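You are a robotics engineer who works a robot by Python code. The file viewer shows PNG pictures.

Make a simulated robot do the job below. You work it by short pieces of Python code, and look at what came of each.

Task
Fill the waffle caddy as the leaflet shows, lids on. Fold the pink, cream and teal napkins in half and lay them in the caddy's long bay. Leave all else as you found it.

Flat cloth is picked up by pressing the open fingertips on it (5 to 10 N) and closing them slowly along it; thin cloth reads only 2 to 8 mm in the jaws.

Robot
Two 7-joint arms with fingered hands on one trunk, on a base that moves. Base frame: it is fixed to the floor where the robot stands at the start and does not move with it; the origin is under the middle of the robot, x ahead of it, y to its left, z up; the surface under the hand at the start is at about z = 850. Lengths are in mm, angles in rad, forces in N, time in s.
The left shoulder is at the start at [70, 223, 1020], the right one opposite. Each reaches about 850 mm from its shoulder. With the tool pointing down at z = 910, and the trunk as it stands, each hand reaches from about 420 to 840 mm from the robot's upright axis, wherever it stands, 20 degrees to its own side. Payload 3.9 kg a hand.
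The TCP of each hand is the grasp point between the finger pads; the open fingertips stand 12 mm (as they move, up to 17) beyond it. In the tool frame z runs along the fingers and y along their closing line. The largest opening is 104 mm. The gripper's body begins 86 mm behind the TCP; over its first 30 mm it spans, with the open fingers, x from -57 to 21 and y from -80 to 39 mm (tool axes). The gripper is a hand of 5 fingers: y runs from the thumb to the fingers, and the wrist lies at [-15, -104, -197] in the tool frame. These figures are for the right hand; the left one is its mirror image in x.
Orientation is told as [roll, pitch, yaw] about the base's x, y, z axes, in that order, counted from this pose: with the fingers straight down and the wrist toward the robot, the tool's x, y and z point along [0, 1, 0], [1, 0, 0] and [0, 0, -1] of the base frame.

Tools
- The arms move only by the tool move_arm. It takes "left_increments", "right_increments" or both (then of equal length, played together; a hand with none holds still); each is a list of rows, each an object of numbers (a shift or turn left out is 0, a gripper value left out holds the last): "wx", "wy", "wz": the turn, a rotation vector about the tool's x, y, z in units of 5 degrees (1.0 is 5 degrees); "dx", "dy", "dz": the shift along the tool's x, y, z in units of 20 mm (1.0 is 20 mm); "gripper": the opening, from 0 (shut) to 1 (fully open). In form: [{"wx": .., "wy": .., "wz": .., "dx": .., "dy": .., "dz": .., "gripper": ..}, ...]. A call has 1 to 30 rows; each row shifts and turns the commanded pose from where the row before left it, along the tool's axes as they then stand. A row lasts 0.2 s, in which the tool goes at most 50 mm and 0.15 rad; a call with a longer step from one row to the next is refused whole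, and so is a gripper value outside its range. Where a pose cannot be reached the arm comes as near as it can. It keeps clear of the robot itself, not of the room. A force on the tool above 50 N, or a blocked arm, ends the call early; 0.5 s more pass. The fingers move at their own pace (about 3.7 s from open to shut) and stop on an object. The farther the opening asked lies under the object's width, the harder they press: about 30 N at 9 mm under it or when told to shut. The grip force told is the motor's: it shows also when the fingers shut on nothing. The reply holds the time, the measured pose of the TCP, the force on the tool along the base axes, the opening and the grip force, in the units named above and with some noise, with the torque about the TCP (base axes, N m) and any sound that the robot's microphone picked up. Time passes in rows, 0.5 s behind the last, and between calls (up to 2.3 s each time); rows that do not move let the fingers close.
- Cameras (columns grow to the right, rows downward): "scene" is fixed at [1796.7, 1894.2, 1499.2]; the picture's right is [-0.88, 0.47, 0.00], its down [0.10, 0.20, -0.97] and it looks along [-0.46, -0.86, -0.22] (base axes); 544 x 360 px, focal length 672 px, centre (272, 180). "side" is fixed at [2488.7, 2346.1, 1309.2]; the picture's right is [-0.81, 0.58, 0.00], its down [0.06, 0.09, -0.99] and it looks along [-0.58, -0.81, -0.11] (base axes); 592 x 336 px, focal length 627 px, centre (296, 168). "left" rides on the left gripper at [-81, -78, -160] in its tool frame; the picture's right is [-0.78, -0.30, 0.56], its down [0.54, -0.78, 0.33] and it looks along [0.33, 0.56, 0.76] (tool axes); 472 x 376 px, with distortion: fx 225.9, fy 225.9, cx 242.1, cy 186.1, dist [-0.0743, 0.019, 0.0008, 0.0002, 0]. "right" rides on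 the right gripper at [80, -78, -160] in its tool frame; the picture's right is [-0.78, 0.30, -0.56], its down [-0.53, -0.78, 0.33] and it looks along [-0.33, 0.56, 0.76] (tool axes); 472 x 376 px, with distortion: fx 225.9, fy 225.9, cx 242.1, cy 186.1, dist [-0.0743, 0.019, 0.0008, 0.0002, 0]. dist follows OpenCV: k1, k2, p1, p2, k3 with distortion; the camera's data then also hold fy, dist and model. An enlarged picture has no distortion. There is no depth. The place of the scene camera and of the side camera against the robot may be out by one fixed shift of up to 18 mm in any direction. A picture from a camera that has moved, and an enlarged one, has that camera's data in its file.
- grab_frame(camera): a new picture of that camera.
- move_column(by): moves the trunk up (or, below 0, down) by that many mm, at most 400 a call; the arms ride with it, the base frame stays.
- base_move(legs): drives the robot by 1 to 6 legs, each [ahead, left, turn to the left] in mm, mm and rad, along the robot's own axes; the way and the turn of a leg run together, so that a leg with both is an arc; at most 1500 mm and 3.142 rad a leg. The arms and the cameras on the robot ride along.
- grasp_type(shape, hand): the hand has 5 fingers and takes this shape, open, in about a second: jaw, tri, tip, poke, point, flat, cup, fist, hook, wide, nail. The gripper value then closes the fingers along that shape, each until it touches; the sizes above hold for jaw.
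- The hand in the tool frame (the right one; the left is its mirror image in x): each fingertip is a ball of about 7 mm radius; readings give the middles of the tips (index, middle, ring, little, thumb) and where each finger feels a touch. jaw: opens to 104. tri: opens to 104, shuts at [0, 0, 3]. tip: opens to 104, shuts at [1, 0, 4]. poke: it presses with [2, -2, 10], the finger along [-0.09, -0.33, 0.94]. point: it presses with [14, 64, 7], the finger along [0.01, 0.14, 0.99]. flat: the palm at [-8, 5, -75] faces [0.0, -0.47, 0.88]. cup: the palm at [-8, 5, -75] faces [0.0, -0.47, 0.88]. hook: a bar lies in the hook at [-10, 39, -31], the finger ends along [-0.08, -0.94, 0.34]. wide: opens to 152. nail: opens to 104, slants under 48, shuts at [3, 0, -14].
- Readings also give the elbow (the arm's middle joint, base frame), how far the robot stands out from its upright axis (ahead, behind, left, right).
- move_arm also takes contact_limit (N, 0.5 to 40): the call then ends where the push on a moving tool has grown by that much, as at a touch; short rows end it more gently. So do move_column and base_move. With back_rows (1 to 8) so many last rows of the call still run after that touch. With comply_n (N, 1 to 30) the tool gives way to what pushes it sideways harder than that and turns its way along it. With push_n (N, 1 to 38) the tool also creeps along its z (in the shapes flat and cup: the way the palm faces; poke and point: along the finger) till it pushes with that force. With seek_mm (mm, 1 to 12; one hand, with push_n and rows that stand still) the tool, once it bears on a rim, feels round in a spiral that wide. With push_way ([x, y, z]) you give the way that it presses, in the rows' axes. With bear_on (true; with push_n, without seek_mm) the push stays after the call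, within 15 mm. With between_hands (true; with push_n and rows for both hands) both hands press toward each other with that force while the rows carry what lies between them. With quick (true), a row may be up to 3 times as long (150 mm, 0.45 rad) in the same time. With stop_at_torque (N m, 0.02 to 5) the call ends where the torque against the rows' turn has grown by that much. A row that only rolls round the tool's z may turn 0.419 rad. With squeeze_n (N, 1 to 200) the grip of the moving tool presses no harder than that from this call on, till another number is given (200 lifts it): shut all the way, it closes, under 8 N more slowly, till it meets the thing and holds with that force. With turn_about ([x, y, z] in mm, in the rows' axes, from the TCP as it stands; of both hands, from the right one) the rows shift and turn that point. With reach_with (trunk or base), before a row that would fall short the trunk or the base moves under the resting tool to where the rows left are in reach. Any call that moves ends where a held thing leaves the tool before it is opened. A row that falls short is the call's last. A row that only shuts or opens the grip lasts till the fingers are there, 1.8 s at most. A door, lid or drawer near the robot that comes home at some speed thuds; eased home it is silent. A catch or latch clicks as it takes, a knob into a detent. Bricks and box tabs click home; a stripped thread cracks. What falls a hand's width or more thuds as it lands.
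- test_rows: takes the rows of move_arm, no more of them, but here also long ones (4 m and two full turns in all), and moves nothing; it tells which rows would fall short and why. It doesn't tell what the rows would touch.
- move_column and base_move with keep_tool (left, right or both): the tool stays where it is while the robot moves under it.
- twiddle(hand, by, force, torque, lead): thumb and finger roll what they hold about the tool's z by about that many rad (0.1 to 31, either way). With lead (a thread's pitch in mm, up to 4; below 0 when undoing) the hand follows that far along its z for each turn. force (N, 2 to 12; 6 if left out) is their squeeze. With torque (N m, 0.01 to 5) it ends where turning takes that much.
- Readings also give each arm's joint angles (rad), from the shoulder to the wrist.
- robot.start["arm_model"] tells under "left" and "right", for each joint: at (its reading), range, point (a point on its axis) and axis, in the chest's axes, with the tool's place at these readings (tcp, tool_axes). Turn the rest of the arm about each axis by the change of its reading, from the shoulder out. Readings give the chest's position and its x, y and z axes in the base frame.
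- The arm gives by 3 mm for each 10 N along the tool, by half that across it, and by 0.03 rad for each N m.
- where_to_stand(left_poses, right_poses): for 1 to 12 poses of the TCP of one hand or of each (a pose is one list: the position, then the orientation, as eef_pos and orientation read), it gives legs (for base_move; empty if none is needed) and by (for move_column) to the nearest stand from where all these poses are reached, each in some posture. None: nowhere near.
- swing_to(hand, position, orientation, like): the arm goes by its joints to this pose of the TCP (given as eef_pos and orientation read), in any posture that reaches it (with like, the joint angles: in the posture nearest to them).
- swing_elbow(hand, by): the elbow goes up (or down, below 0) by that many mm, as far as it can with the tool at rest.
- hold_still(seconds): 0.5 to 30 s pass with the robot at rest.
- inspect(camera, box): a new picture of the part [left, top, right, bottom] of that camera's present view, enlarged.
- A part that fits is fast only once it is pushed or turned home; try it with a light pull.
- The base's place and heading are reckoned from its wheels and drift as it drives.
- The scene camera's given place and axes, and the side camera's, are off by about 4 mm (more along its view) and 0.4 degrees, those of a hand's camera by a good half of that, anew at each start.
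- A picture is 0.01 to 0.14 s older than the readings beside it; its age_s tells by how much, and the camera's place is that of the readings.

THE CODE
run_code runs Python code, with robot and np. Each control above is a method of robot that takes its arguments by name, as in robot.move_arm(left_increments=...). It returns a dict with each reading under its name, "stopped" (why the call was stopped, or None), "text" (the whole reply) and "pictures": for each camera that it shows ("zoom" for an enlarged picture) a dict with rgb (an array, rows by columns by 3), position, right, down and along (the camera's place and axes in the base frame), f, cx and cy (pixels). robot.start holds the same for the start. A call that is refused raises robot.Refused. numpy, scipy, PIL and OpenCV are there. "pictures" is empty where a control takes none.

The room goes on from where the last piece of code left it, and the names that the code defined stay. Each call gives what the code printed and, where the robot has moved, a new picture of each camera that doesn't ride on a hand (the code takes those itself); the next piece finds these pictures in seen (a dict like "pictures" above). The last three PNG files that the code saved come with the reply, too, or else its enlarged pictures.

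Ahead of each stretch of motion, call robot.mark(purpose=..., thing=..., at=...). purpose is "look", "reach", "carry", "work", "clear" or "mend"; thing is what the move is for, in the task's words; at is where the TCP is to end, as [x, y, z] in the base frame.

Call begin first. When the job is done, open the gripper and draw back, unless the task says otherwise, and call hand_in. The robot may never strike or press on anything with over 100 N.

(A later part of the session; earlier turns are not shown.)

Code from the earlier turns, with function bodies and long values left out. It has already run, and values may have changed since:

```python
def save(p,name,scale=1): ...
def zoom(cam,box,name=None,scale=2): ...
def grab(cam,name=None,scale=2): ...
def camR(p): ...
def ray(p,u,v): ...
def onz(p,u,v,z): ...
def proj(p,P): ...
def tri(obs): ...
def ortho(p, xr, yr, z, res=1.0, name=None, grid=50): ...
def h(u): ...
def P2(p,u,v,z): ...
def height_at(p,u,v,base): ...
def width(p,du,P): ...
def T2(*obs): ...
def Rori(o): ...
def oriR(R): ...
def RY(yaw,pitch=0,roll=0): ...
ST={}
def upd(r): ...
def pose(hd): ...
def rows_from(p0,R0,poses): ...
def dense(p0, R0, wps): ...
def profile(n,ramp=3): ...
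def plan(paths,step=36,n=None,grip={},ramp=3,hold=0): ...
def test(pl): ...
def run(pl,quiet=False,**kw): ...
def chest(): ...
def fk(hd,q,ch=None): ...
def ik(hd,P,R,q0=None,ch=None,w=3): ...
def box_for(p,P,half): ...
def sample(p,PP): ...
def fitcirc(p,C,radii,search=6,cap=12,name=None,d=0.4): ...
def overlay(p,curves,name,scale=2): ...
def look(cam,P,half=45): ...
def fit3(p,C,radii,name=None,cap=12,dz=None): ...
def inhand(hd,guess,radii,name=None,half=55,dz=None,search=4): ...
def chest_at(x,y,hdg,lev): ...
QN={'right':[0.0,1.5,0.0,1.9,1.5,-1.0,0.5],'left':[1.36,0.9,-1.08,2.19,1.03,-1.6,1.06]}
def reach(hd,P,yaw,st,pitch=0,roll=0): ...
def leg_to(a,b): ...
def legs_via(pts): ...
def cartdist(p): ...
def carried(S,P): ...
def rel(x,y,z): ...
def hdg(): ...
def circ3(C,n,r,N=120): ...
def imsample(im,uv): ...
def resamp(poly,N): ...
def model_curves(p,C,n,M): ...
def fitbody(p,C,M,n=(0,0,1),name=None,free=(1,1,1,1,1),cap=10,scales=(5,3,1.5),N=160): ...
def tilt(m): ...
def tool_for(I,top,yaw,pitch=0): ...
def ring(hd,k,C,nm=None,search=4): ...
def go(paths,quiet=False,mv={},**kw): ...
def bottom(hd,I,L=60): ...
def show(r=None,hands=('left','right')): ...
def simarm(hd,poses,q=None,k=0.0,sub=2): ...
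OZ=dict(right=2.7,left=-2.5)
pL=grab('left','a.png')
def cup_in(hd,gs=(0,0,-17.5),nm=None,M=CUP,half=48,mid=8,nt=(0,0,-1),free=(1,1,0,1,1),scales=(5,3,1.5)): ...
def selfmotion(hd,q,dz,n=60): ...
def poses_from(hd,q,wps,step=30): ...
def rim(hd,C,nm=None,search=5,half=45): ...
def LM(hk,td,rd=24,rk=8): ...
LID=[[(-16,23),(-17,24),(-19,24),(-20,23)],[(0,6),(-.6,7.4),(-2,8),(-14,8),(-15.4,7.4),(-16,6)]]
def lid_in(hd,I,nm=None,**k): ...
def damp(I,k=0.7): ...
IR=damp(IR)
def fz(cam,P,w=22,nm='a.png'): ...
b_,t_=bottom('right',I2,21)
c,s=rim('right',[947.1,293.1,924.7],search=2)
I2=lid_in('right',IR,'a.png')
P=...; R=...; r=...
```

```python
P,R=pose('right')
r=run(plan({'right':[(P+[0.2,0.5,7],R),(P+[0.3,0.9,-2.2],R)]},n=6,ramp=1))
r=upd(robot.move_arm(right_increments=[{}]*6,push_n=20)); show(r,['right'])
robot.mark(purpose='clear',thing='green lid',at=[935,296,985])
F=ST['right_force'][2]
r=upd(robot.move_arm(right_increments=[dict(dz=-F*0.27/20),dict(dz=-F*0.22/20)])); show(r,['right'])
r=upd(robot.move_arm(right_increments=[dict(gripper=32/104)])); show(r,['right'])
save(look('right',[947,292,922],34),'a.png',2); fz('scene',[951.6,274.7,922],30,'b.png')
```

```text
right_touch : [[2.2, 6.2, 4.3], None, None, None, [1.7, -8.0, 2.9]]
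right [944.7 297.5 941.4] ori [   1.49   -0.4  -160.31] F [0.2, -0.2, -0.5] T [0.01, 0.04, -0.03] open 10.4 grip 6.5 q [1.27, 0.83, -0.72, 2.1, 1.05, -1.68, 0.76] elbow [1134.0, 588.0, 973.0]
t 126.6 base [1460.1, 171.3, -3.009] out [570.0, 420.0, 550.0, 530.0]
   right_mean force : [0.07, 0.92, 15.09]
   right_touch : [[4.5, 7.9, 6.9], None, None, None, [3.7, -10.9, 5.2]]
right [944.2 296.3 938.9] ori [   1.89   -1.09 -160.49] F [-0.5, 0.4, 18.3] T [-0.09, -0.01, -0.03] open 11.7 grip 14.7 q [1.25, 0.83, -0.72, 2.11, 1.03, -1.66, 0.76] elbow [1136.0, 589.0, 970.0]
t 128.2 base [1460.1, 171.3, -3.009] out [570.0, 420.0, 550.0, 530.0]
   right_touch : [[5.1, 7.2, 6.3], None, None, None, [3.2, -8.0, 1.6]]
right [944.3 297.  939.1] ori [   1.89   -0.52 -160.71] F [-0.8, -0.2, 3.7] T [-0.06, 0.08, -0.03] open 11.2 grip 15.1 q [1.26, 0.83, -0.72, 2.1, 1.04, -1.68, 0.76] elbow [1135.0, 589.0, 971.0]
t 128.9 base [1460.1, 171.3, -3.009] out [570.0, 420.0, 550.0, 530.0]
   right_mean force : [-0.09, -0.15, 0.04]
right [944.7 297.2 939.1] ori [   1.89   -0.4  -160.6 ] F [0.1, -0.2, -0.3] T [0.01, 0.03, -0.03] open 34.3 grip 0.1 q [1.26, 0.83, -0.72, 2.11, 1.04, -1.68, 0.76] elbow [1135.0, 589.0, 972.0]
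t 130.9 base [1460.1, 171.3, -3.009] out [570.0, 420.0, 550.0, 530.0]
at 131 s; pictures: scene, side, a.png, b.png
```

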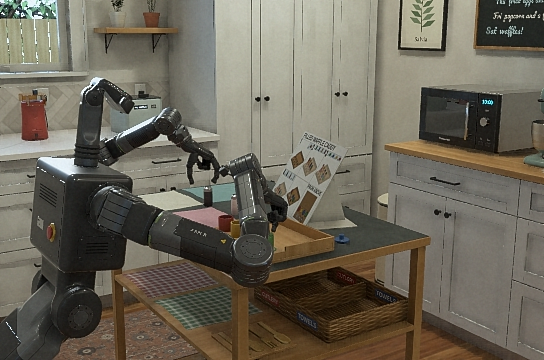

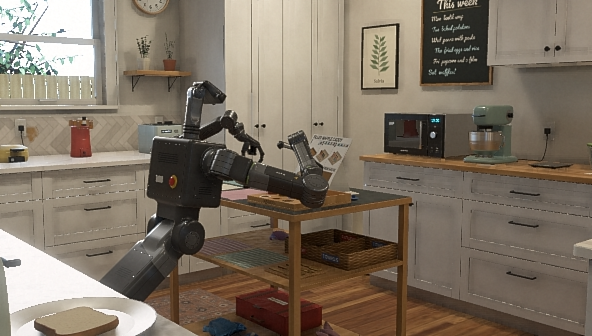

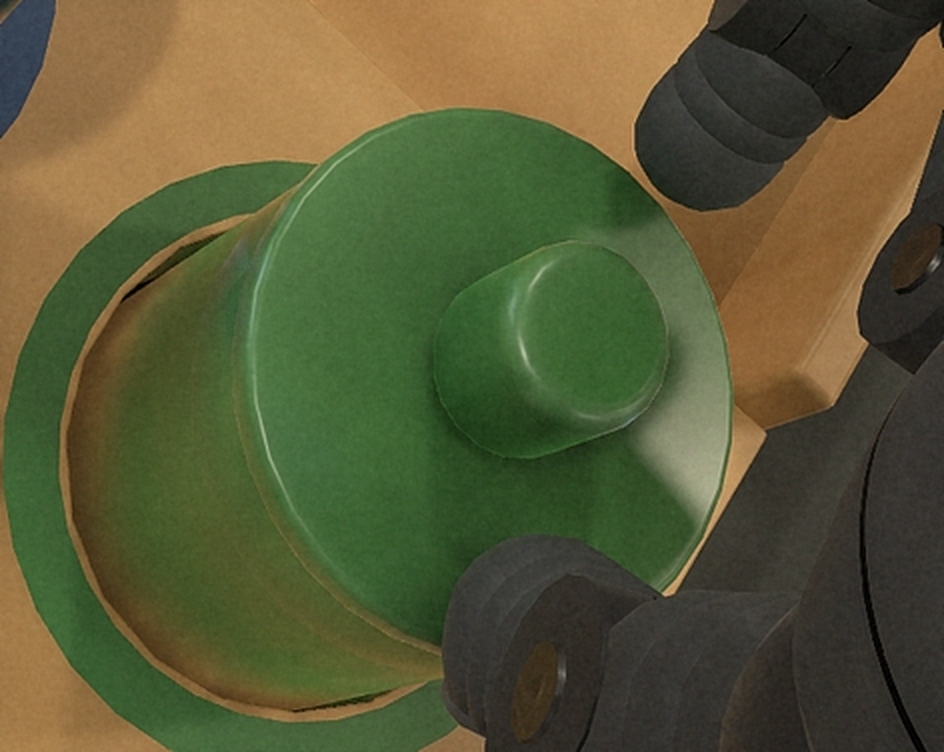

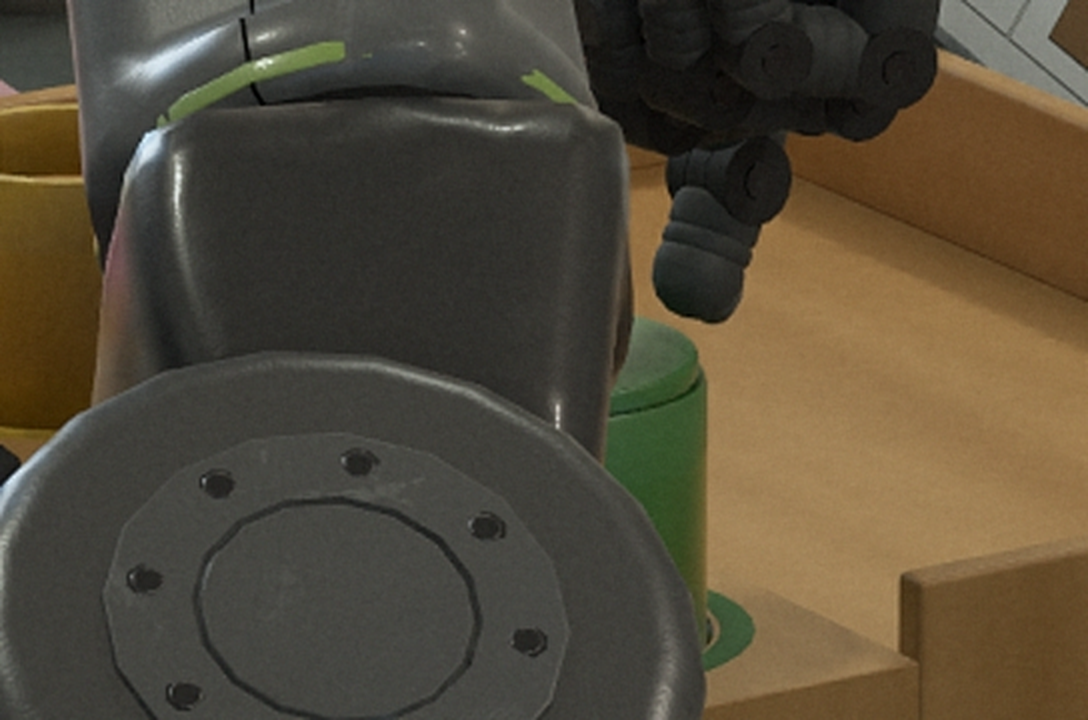

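```python
BL=P2(pL,606,47,874.5); print(BL)
P,R=pose('right')
wps=[(P+[0,0,28],R),(P+[-60,-5,55],RY(-162)),([700,262,960],RY(-165)),([668,259,915],RY(-165))]
pl=plan({'right':wps},step=36); test(pl)
o=simarm('right',plan.last['right'])
for q,pts in o[::2]: print(q,pts[3].round(),pts[5].round())
for q,pts in simarm('right',poses_from('right',o[-1][0],[([668,259,874],RY(-165))]),o[-1][0]): print(q,pts[3].round(),pts[5].round())
```

```text
[669.95 244.63 874.5 ]
every row is in reach
right fingertips at the last pose, as now bent (base frame): [[645.0, 251.0, 909.0], [670.0, 267.0, 961.0], [669.0, 283.0, 970.0], [666.0, 295.0, 976.0], [692.0, 264.0, 910.0]]
[ 1.27  0.83 -0.71  2.1   1.06 -1.69  0.76] [1133.  586.  975.] [1037.  353. 1143.]
[ 1.39  0.76 -0.72  1.98  1.08 -1.76  0.71] [1113.  568.  997.] [1018.  347. 1181.]
[ 1.48  0.66 -0.78  1.71  1.   -1.7   0.58] [1091.  537. 1010.] [ 955.  335. 1191.]
[ 1.53  0.54 -0.83  1.42  0.93 -1.59  0.46] [1072.  501. 1020.] [ 891.  322. 1183.]
[ 1.6   0.4  -0.87  1.06  0.88 -1.45  0.33] [1057.  455. 1036.] [ 828.  308. 1169.]
[ 1.65  0.24 -0.88  0.66  0.87 -1.26  0.16] [1049.  405. 1050.] [ 777.  301. 1136.]
[ 1.65  0.19 -0.88  0.52  0.88 -1.17  0.1 ] [1048.  388. 1050.] [ 765.  300. 1112.]
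[ 1.62  0.2  -0.89  0.54  0.87 -1.16  0.1 ] [1049.  390. 1042.] [ 765.  300. 1099.]
[ 1.6   0.2  -0.89  0.55  0.87 -1.14  0.11] [1049.  391. 1034.] [ 765.  300. 1085.]
[ 1.57  0.2  -0.89  0.55  0.86 -1.12  0.11] [1050.  392. 1026.] [ 765.  300. 1071.]
at 131 s; pictures: scene, side
```

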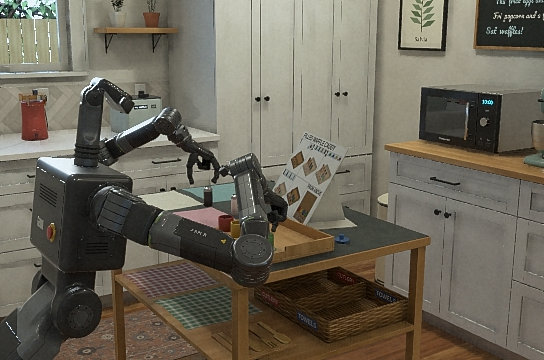

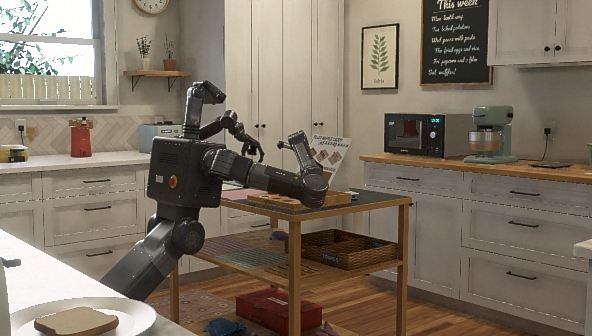

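```python
robot.mark(purpose='reach',thing='blue lid',at=[664,254,874])
wps=[(P+[0,0,28],R),(P+[-60,-5,55],RY(-162)),([700,258,960],RY(-165)),([666,254,912],RY(-165))]
r=go({'right':wps},step=36,grip={'right':34})
def find_lid(hd,C,nm=None,search=12):
    zt=877+OZ[hd]; z=look(hd,[C[0],C[1],865],48); c,s=fitcirc(z,[C[0],C[1],zt-18],[24.2],search=search)
    c,m,s=fitbody(z,c+[0,0,18],LID,name=nm,free=(1,1,0,0,0),scales=(4,2.5,1.2)); c3,_,s3=fitbody(z,c,LID,free=(1,1,1,0,0),scales=(2.5,1.2)); print(hd,'lid',c,s,c3,s3); return c
BL=find_lid('right',[664,254],'a.png'); fz('scene',[955,240,922],40,'b.png'); print(ST['right_fingertips'])
```

```text
right [666.  251.6 910.5] ori [  -0.23    0.11 -164.61] F [0.5, 0.0, 0.1] T [0.0, 0.08, -0.03] open 35.6 grip 0.0 q [1.64, 0.17, -0.85, 0.51, 0.84, -1.17, 0.09] elbow [1049.0, 382.0, 1049.0]
t 133.9 base [1460.1, 171.3, -3.009] out [820.0, 420.0, 550.0, 340.0]
right lid [664.7  250.63 879.7 ] 0.72 [663.76 251.18 877.52] 0.754
[[-0.4, 23.6, 4.7], [-9.4, -4.0, -47.5], [-24.9, -7.1, -55.7], [-35.8, -8.1, -61.8], [0.5, -24.7, 3.0]]
at 134 s; pictures: scene, side, a.png, b.png
```

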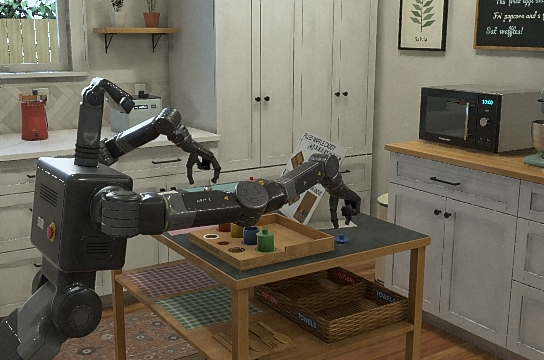

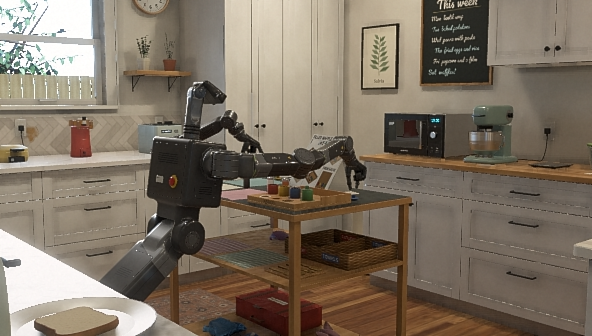

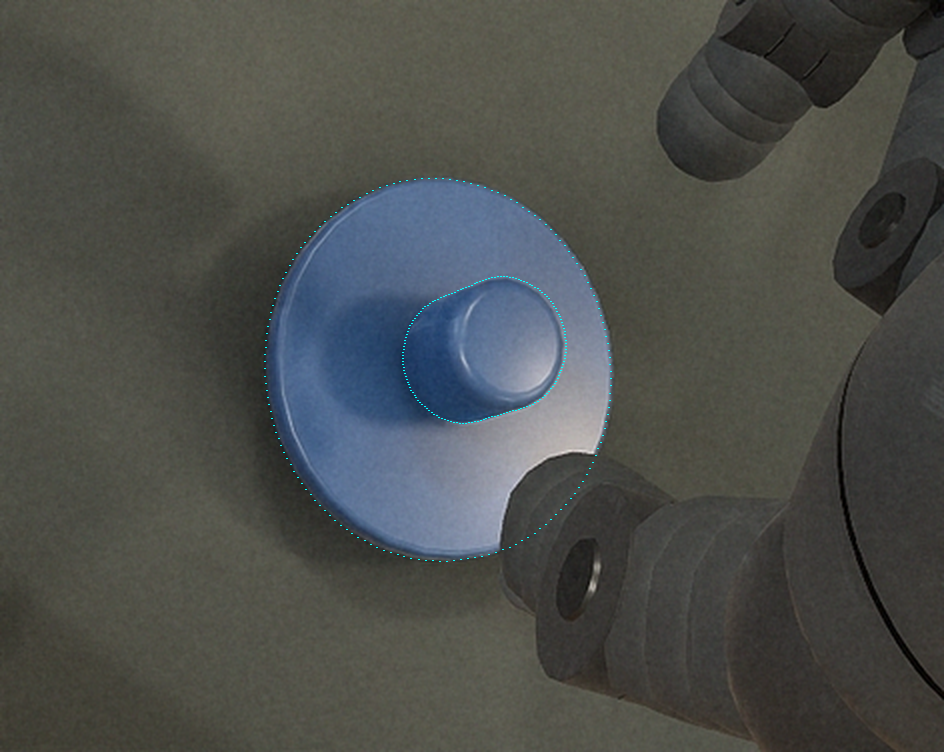

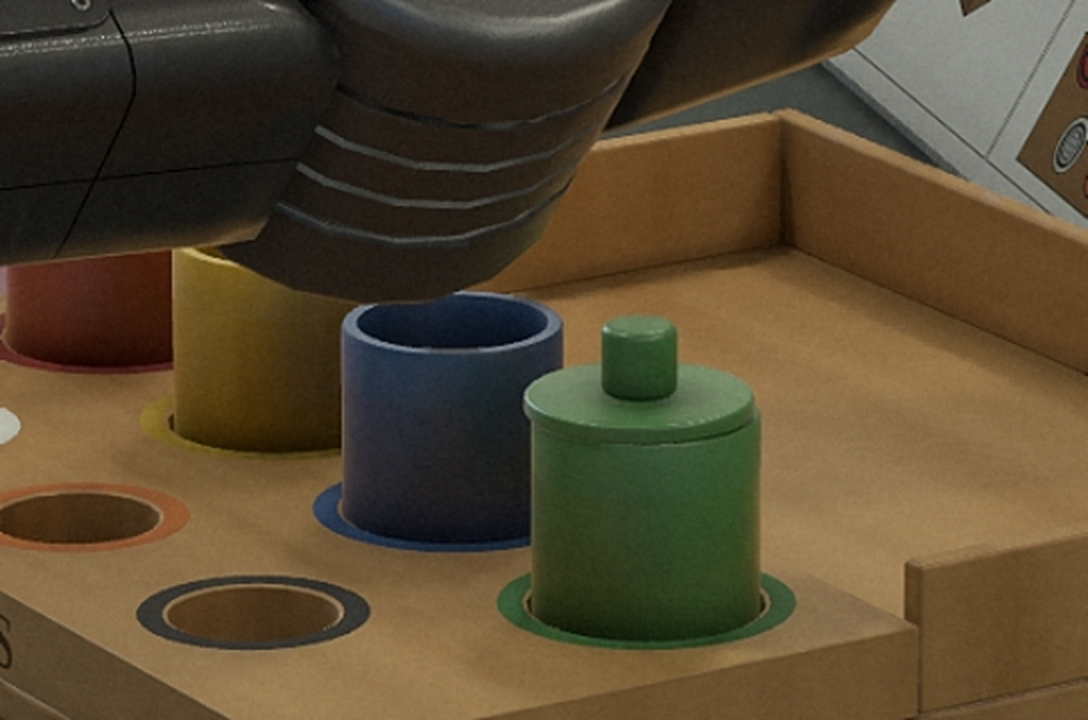

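```python
R=RY(-165); P=np.array([664.1,251.0,0])-R@[0.6,-1.2,0]; P[2]=874
r=go({'right':[(P+[0,0,18],R),(P,R)]},step=14,grip={'right':28})
print(ST['right_fingertips'])
r=upd(robot.move_arm(right_increments=[dict(gripper=0.0)],squeeze_n=12)); show(r,['right']); print(ST['right_fingertips'])
IR=damp(lid_in('right',((0.8,-1.3,-4),(0,0,-1)),nm='a.png')); lid_in('right',IR,free=(1,1,1,0,0))
```

```text
right [662.8 251.7 874.2] ori [   0.11   -0.17 -165.18] F [0.3, 0.0, -0.1] T [-0.01, 0.05, -0.03] open 26.0 grip 0.0 q [1.58, 0.17, -0.85, 0.5, 0.82, -1.11, 0.1] elbow [1050.0, 382.0, 1030.0]
t 135.9 base [1460.1, 171.3, -3.009] out [820.0, 420.0, 550.0, 340.0]
[[0.4, 21.3, 3.3], [-8.2, -4.5, -47.8], [-24.9, -7.1, -55.7], [-35.8, -8.1, -61.8], [-0.4, -22.5, 2.7]]
   right_mean force : [0.12, -0.11, 0.03]
   right_touch : [[1.4, 6.6, 5.0], None, None, None, [-0.3, -8.9, 2.4]]
right [662.8 251.9 873.9] ori [   0.11   -0.11 -165.18] F [0.1, -0.1, 0.0] T [0.02, 0.03, -0.04] open 8.8 grip 12.5 q [1.58, 0.17, -0.85, 0.5, 0.82, -1.11, 0.1] elbow [1050.0, 382.0, 1030.0]
t 137.4 base [1460.1, 171.3, -3.009] out [820.0, 420.0, 550.0, 340.0]
[[1.3, 10.7, 3.6], [-8.6, -2.5, -54.3], [-23.5, -7.0, -61.7], [-35.8, -6.9, -67.4], [0.2, -14.5, 3.5]]
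right in hand: top [ 1.26 -1.63 -4.  ] axis(tool) [-0.95  1.33] world top [664.7  251.11 877.9 ] tilt [ 1.61 -0.43] 0.667
right in hand: top [ 1.15 -1.57 -3.97] axis(tool) [-0.66  0.93] world top [664.62 251.2  877.87] tilt [ 1.15 -0.26] 0.659
at 137 s; pictures: scene, side, a.png
```

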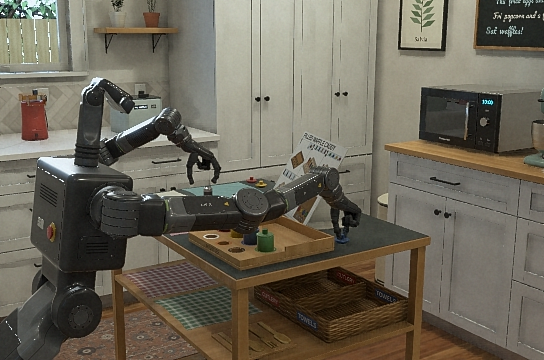

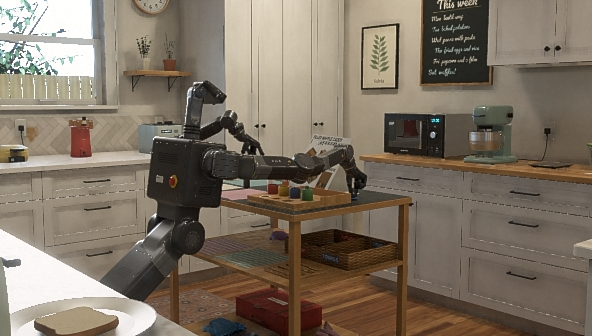

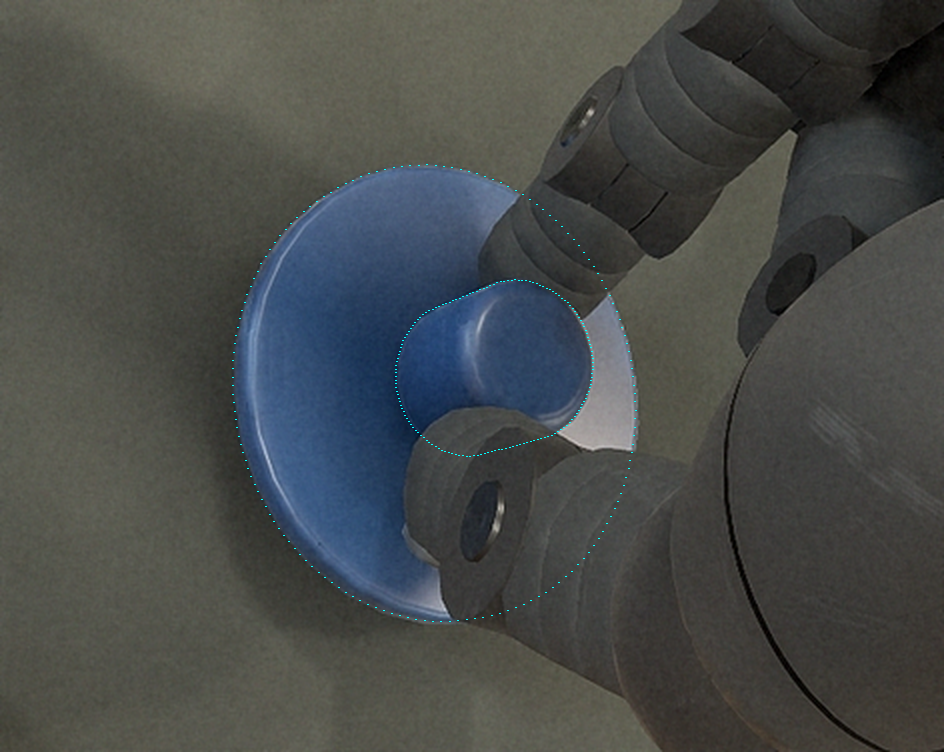

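```python
robot.mark(purpose='carry',thing='blue lid',at=[953,217,940])
P0,R0_=pose('right'); P,R=tool_for(IR,[954.3,216.5,924.7+27+12],-160)
pl=plan({'right':[(P0+[0,0,45],R0_),(P0+[60,-8,90],R0_),(P+[-45,0,15],R),(P,R)]},step=36)
o=simarm('right',plan.last['right']); print([p[3].round().tolist() for q,p in o[::3]],o[-1][0])
r=go({'right':[(P0+[0,0,45],R0_),(P0+[60,-8,90],R0_),(P+[-45,0,15],R),(P,R)]},step=36)
def cup_rim(hd,C,nm=None):
    zt=922+OZ[hd]; z=look(hd,[C[0],C[1],910],45); c,s=fitcirc(z,[C[0],C[1],zt],[24,21],search=4); c2,m,s2=fitbody(z,c,[[(0,21)],[(0,24)],[(0,24),(-38,24)]],free=(1,1,0,0,0),scales=(2.5,1.2),name=nm); print(hd,'rim',c,round(s,2),c2,s2); return c2
C=cup_rim('right',[954.3,216.5],'a.png'); print(ring('right','blue',[954.3,216.5,884.7],search=3))
IR=damp(lid_in('right',IR,'b.png')); print(bottom('right',IR,21))
```

```text
[[1048.0, 377.0, 1035.0], [1049.0, 409.0, 1044.0], [1062.0, 466.0, 1008.0], [1074.0, 491.0, 989.0], [1083.0, 504.0, 972.0]] [ 1.36  0.54 -0.77  2.04  0.94 -1.87  0.85]
   right_touch : [[1.4, 6.1, 4.9], None, None, None, [2.7, -9.0, 3.1]]
right [953.  217.3 959. ] ori [   0.69    0.92 -160.03] F [0.2, -0.3, -0.4] T [0.04, 0.02, -0.03] open 9.1 grip 5.2 q [1.47, 0.62, -0.92, 2.04, 1.03, -1.77, 0.93] elbow [1085.0, 525.0, 1002.0]
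t 141.4 base [1460.1, 171.3, -3.009] out [570.0, 420.0, 550.0, 480.0]
right rim [955.37 216.45 924.7 ] 0.55 [955.6  216.52 924.7 ] 0.541
(array([955.68, 215.93, 884.7 ]), np.float64(0.7))
right in hand: top [ 2.51 -1.2  -3.99] axis(tool) [-0.5  0.8] world top [954.91 215.37 963.04] tilt [-0.18  0.14] 0.663
(array([954.98, 215.32, 942.04]), array([-0.45,  0.2 ]))
at 141 s; pictures: scene, side, a.png, b.png
```

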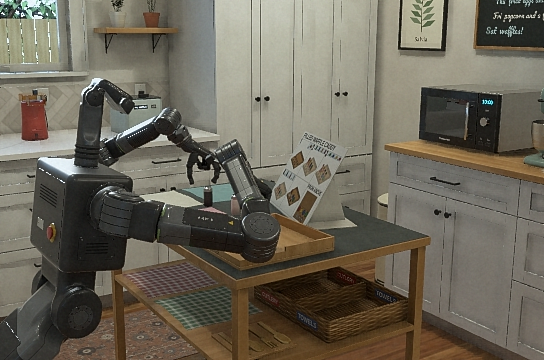

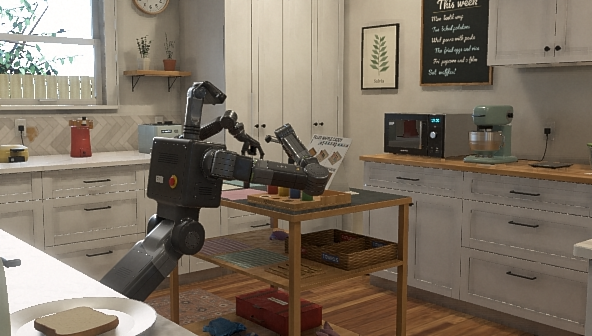

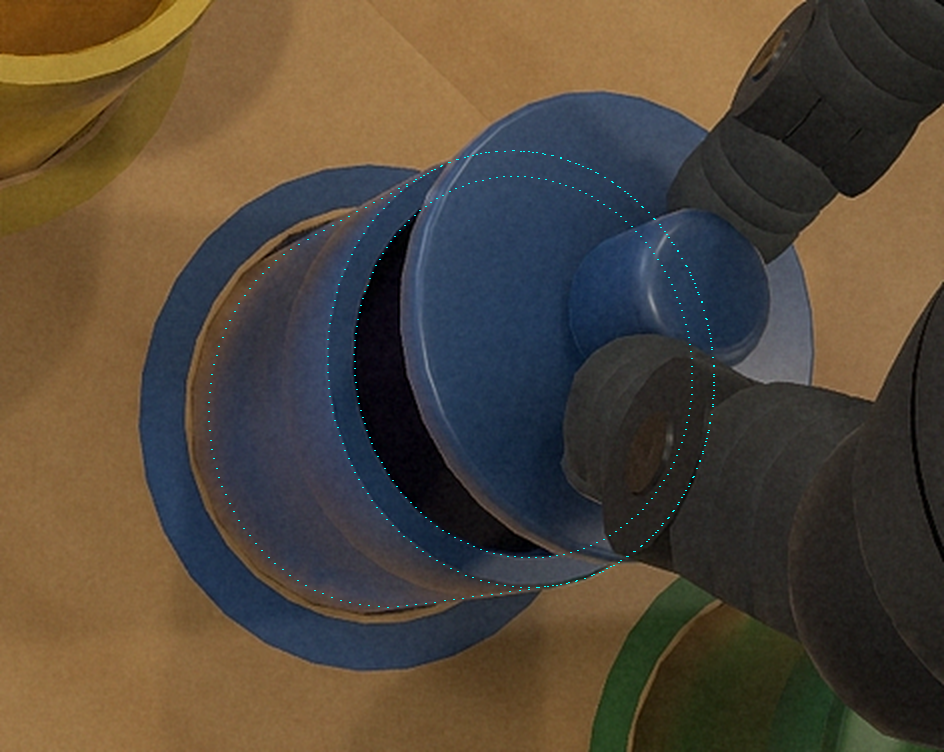

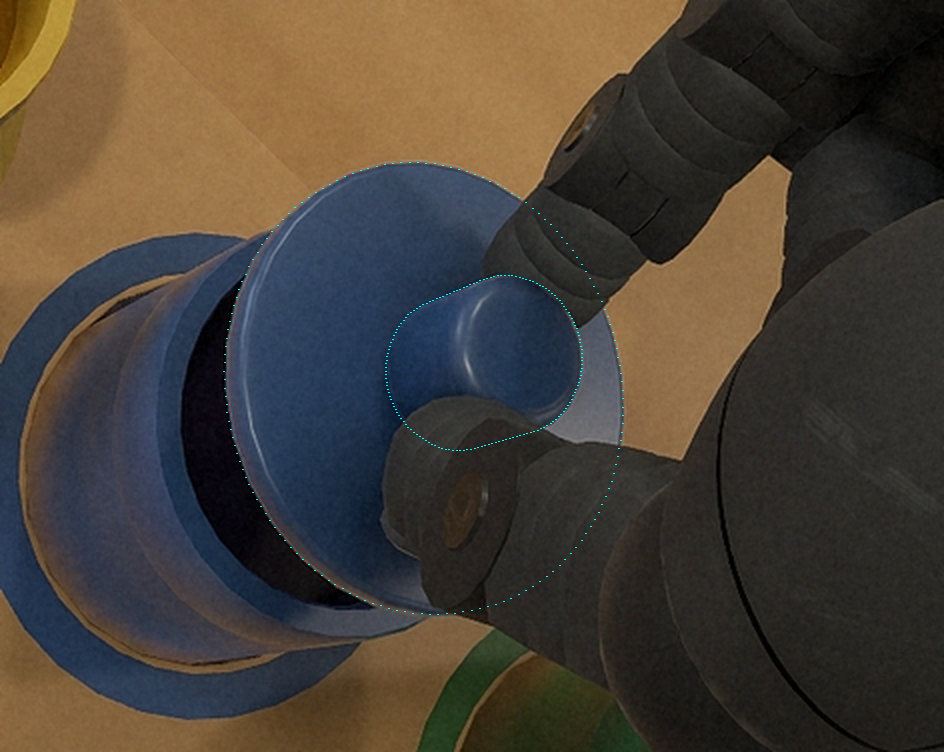

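```python
def seat_lid(hd,I,C,name):
    P,R=pose(hd); b_,_=bottom(hd,I,21); d=np.array([C[0]-b_[0],C[1]-b_[1],0]); top=(P+R@I[0])[2]; dz=top-(942+OZ[hd])
    robot.mark(purpose='work',thing=name,at=(P+d-[0,0,dz]).round().tolist())
    r=go({hd:[(P+d-[0,0,max(2,dz-10)],R),(P+d-[0,0,dz-1.5],R)]},step=5,ramp=1.5,quiet=True)
    r=upd(robot.move_arm(**{hd+'_increments':[{}]*6},push_n=16)); show(r,[hd]); print('expected z',P[2]-dz)
    return r
def ease_open(hd,op=30):
    F=ST[hd+'_force'][2]
    r=upd(robot.move_arm(**{hd+'_increments':[dict(dz=-F*0.30/20),dict(dz=-F*0.27/20)]})); show(r,[hd])
    r=upd(robot.move_arm(**{hd+'_increments':[dict(gripper=op/104)]})); show(r,[hd])
r=seat_lid('right',IR,C,'blue lid'); lid_in('right',IR,'a.png')
```

```text
right_mean force : [0.92, 0.68, 12.22]
   right_touch : [[2.2, 7.3, 7.4], None, None, None, [0.7, -9.9, 2.9]]
right [953.4 218.2 939.7] ori [   0.8     0.17 -160.08] F [0.6, 1.5, 15.1] T [-0.07, 0.08, -0.04] open 10.4 grip 12.0 q [1.42, 0.64, -0.93, 2.06, 0.98, -1.73, 0.93] elbow [1091.0, 531.0, 990.0]
t 144.2 base [1460.1, 171.3, -3.011] out [570.0, 420.0, 550.0, 480.0]
expected z 940.659810175038
right in hand: top [ 1.37 -1.57 -4.01] axis(tool) [-1.33  2.02] world top [955.32 217.5  943.73] tilt [1.92 0.13] 0.626
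at 144 s; pictures: scene, side, a.png
```

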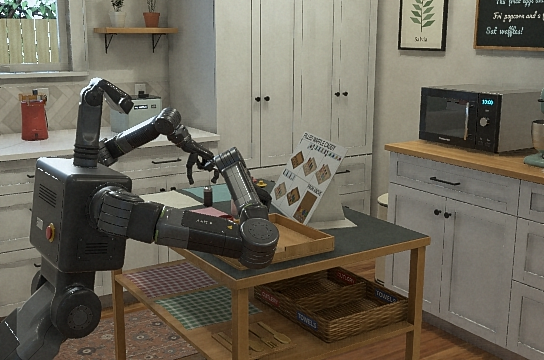

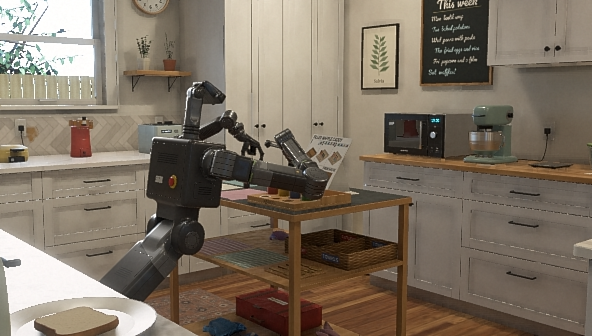

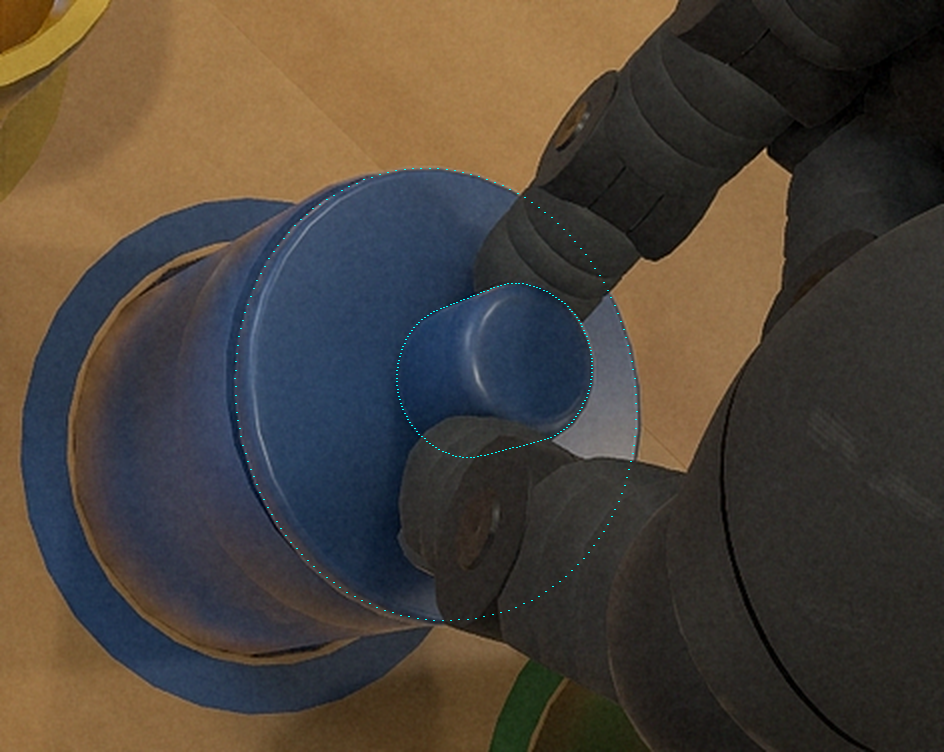

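```python
robot.mark(purpose='clear',thing='blue lid',at=[960,290,1005])
ease_open('right',30)
P,R=pose('right')
r=go({'right':[(P+[0,0,30],R),(P+[0,70,68],RY(-160))]},step=26,grip={'right':34})
QG=[1.65,0.75,-1.15,1.7,1.15,-1.45,0.7]; QN['left']=QN['right']=QG
res=[]
for x,y in ((1230,-945),(1150,-950),(1080,-955)):
    for hh in (135,145,155):
        st=(x,y,hh,35); ms=[]
        for hd,n,P_,ya in [('left','red',[555,-615,874],-10),('right','yellow',[556,-522,874],15)]:
            q,e,m=reach(hd,P_,hh+ya,st); ms.append(round(float(m if e<1 else -e/100),2))
        print(st,ms)
```

```text
right_touch : [[1.4, 5.8, 4.4], None, None, None, [1.2, -8.7, 3.1]]
right [953.2 218.2 940.6] ori [   0.69    0.92 -160.03] F [0.1, 0.4, 1.0] T [-0.03, 0.06, -0.03] open 9.9 grip 12.9 q [1.42, 0.63, -0.93, 2.06, 0.99, -1.74, 0.93] elbow [1090.0, 530.0, 991.0]
t 145.1 base [1460.0, 171.3, -3.009] out [570.0, 420.0, 550.0, 480.0]
   right_mean force : [0.17, 0.11, 0.44]
right [953.6 218.1 940. ] ori [   0.69    0.92 -160.03] F [0.3, 0.0, -0.2] T [-0.02, 0.06, -0.02] open 30.7 grip 0.0 q [1.42, 0.63, -0.93, 2.06, 0.99, -1.74, 0.93] elbow [1090.0, 530.0, 991.0]
t 146.7 base [1460.1, 171.3, -3.009] out [570.0, 420.0, 550.0, 480.0]
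right [ 953.5  289.  1007.9] ori [  -0.11    0.29 -159.91] F [0.0, -0.2, -0.4] T [0.01, 0.03, -0.03] open 33.3 grip 0.0 q [1.56, 0.81, -0.84, 2.05, 1.21, -1.77, 0.81] elbow [1113.0, 579.0, 1035.0]
t 148.7 base [1460.1, 171.3, -3.009] out [570.0, 420.0, 550.0, 530.0]
(1230, -945, 135, 35) [0.86, -0.72]
(1230, -945, 145, 35) [0.69, -0.36]
(1230, -945, 155, 35) [0.29, -0.05]
(1150, -950, 135, 35) [0.77, -0.07]
(1150, -950, 145, 35) [0.74, 0.46]
(1150, -950, 155, 35) [0.44, 0.8]
(1080, -955, 135, 35) [0.67, 0.42]
(1080, -955, 145, 35) [0.63, 0.73]
(1080, -955, 155, 35) [0.45, 0.79]
at 149 s; pictures: scene, side
```

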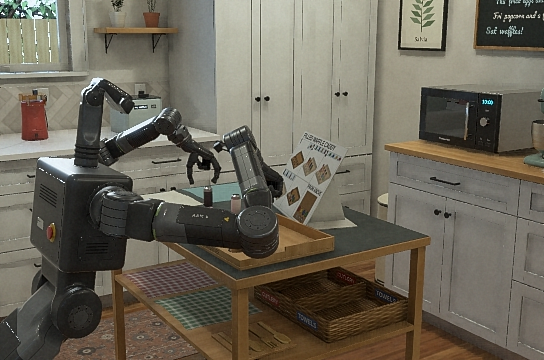

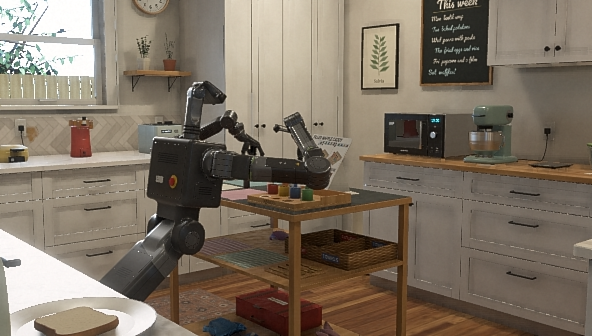

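```python
CART=np.array([[378,338],[1096,398],[1192,-615],[470,-680]],np.float32)
robot.mark(purpose='reach',thing='red lid (left hand) and yellow lid (right hand)',at=[555,-615,874])
L,S=legs_via([(1535,-560,-177),(1435,-875,-194),(1140,-968,-210)])
print(L,min(cartdist(s) for s in S))
r=upd(robot.grasp_type(shape='tip',hand='left'))
r=upd(robot.base_move(legs=L)); show(r)
pL=grab('left','a.png');pR=grab('right','b.png'); fz('scene',[955,200,922],45,'c.png')
```

```text
[[-7.05030840260012, 735.2890483946784, -0.08023277602996348], [69.60323872671995, 324.3227179233014, -0.29670597283903577], [239.45812573590945, 197.37774880881105, -0.2792526803190931]] 322.52495349522843
left [ 601.1 -902.6 1011.1] ori [  0.    -0.4  134.13] F [-0.2, 0.2, 0.2] T [-0.03, -0.05, -0.01] open 95.4 grip 0.1 q [1.75, 0.94, -1.12, 1.98, 1.32, -1.52, 0.74] elbow [669.0, -1264.0, 1075.0]
right [ 808.9 -583.1 1009.8] ori [ -0.11   0.23 162.09] F [0.4, -0.1, -0.2] T [0.01, 0.06, -0.01] open 33.3 grip 0.0 q [1.55, 0.81, -0.84, 2.05, 1.2, -1.76, 0.82] elbow [1114.0, -451.0, 1033.0]
t 158.0 base [1138.0, -985.6, 2.612] out [570.0, 420.0, 550.0, 530.0]
at 159 s; pictures: scene, side, a.png, b.png, c.png
```

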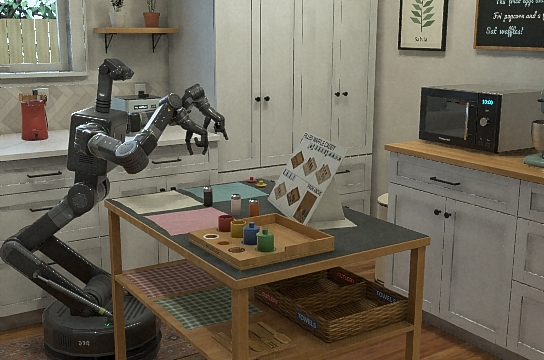

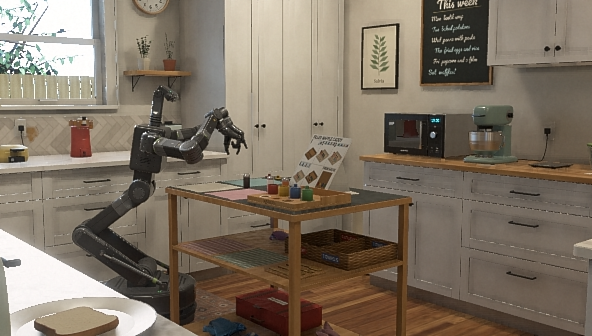

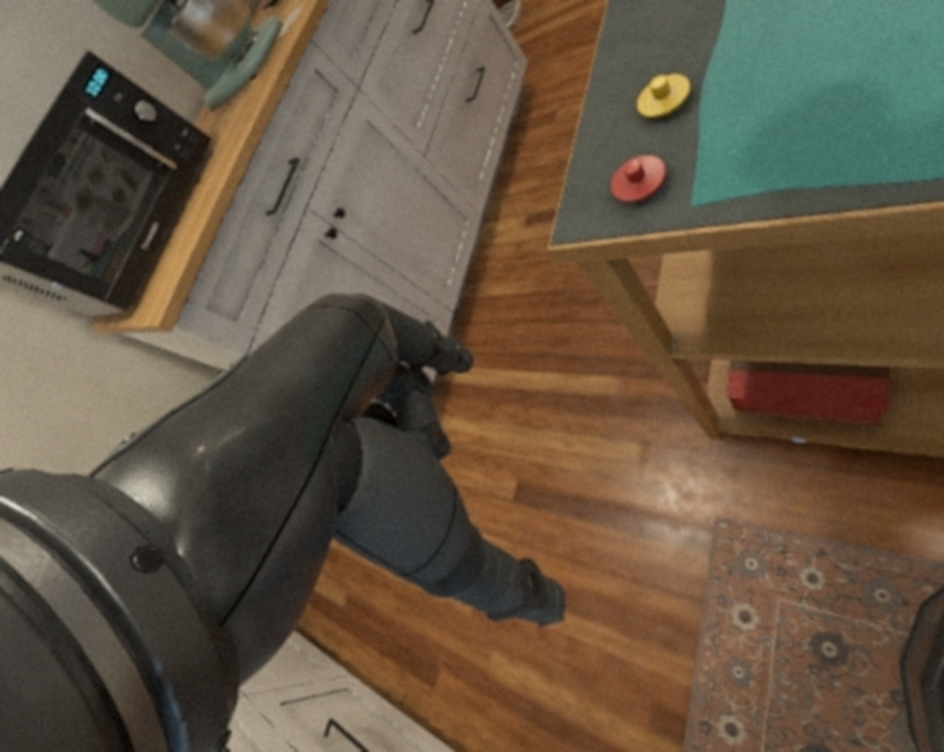

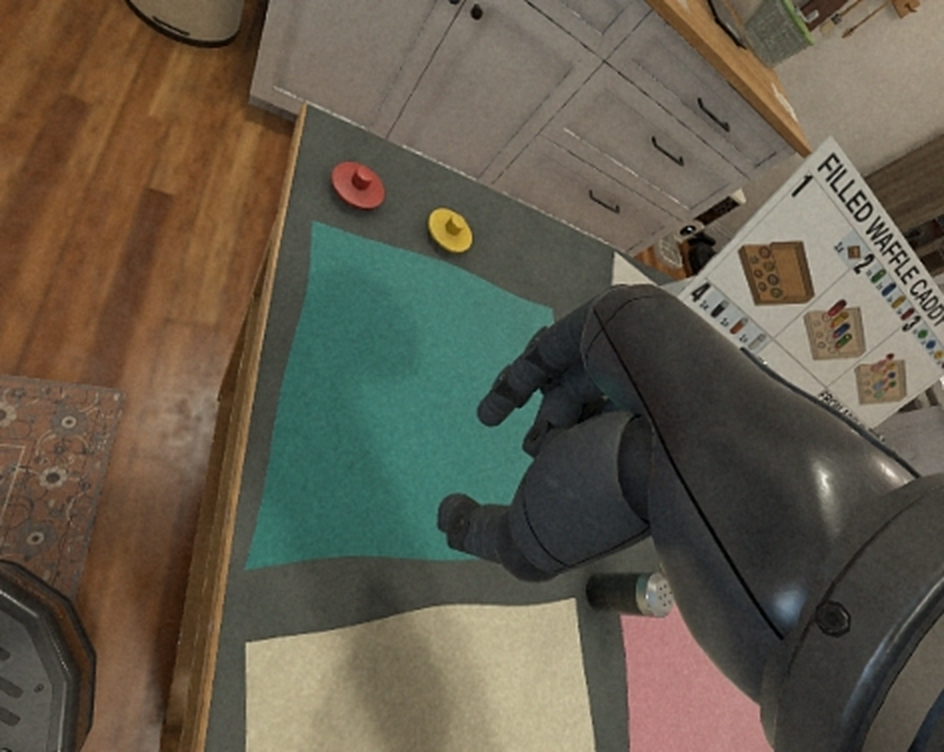

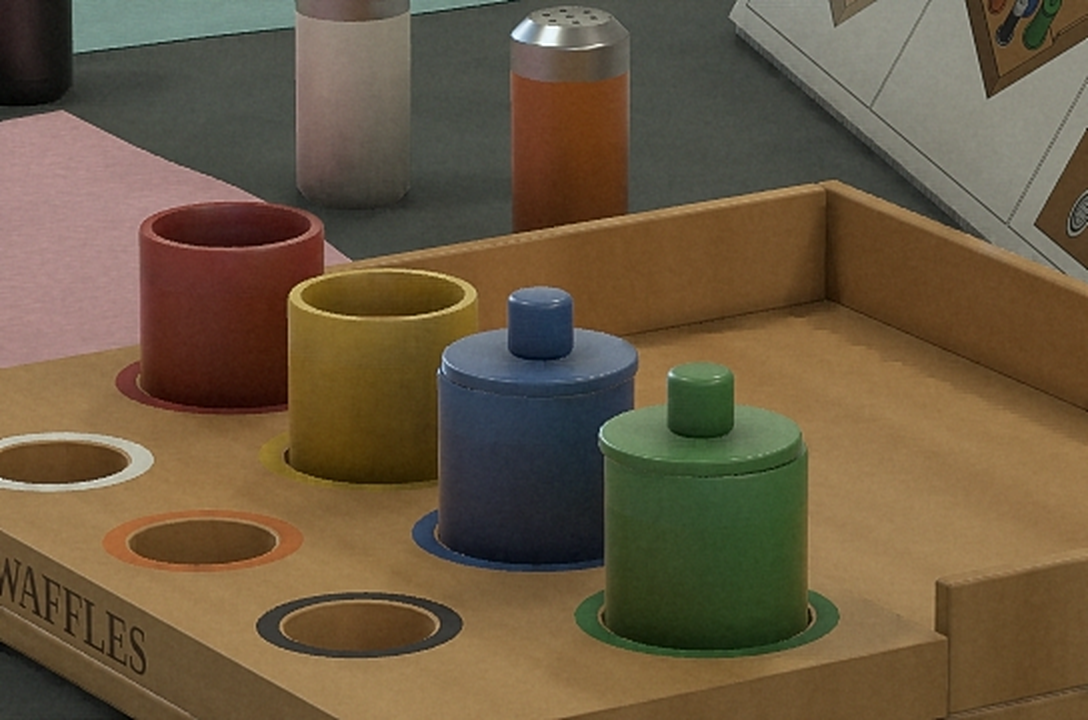

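```python
RL=find_lid('right',P2(pR,358,186,863),search=4); YL=find_lid('right',P2(pR,450,230,863),search=4)
RL2=find_lid('left',P2(pL,638,178,858),search=4); YL2=find_lid('left',P2(pL,663,95,858),search=4)
ortho(pR,(450,1250),(-750,-150),853,0.8,'a.png',50); pRD=pR; pLD=pL
for n,P_ in (('r',RL2),('y',YL)): print(n,reach('left' if n=='r' else 'right',[P_[0],P_[1],874],(140 if n=='r' else 165),(1138,-985.6,149.7,35)))
```

```text
right lid [ 546.47 -629.15  879.7 ] 0.707 [ 547.95 -629.43  881.18] 0.715
right lid [ 547.85 -534.74  879.7 ] 0.756 [ 548.44 -535.02  880.28] 0.757
left lid [ 544.94 -632.86  874.5 ] 0.759 [ 544.43 -632.03  873.55] 0.761
left lid [ 545.45 -539.21  874.5 ] 0.752 [ 544.36 -536.83  872.47] 0.762
r (array([ 1.63,  0.14, -1.31,  1.07,  0.92, -1.25,  0.76]), np.float64(0.000659878463221141), np.float64(0.5432448536242764))
y (array([ 1.63,  0.25, -1.24,  0.89,  1.07, -1.12,  0.37]), np.float64(0.0011422620253196008), np.float64(0.6482190642051224))
at 164 s; pictures: a.png
```

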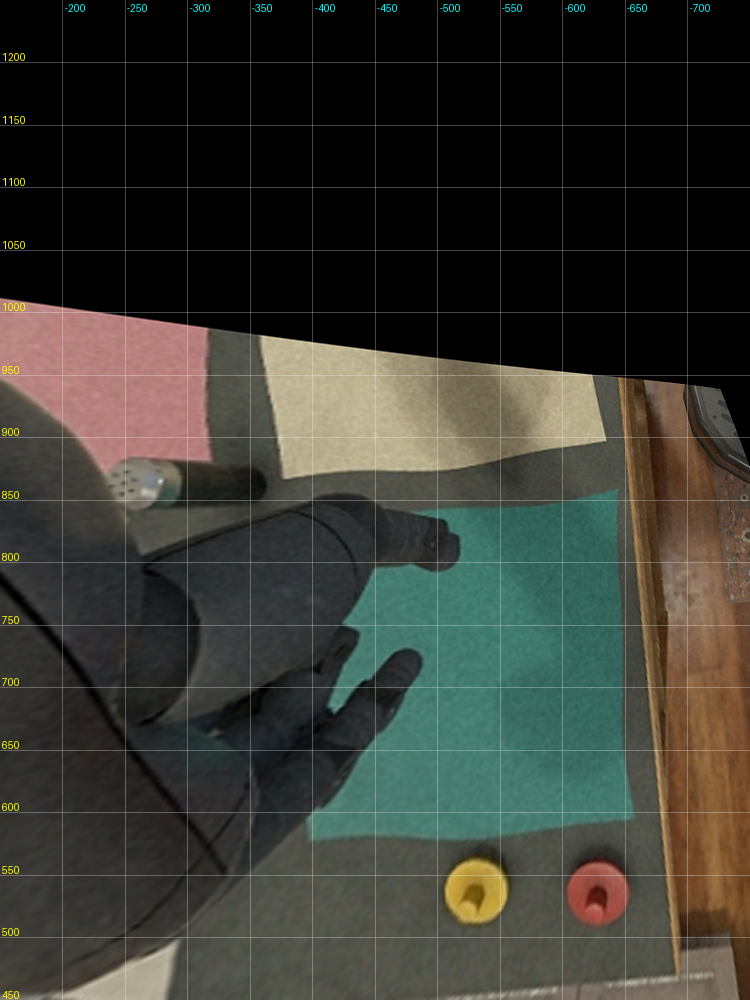

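```python
robot.mark(purpose='reach',thing='yellow lid',at=[548,-535,874])
wps=[([600,-545,965],RY(165)),([550,-535,912],RY(165))]
pl=plan({'right':wps},step=36); print([p[3].round().tolist() for q,p in simarm('right',pl and plan.last['right'])[::2]])
r=go({'right':wps},step=36,grip={'right':34})
YL=find_lid('right',YL,'a.png',search=6); print(ST['right_fingertips'])
```

```text
[[1109.0, -454.0, 1038.0], [1076.0, -465.0, 1039.0], [1034.0, -486.0, 1040.0], [993.0, -514.0, 1042.0], [959.0, -547.0, 1039.0], [948.0, -561.0, 1035.0]]
right [ 549.6 -534.8  910.5] ori [ -0.17   0.17 165.13] F [0.0, -0.2, -0.1] T [0.02, 0.01, -0.02] open 33.3 grip 0.0 q [1.6, 0.21, -1.04, 0.86, 0.95, -1.24, 0.29] elbow [950.0, -559.0, 1029.0]
t 167.9 base [1138.1, -985.6, 2.612] out [780.0, 420.0, 550.0, 350.0]
right lid [ 549.09 -536.85  879.7 ] 0.744 [ 548.75 -536.21  878.38] 0.757
[[0.0, 24.2, 3.9], [-9.2, -4.0, -46.8], [-25.2, -7.0, -56.5], [-36.0, -8.4, -61.7], [0.1, -24.8, 3.5]]
at 168 s; pictures: scene, side, a.png
```

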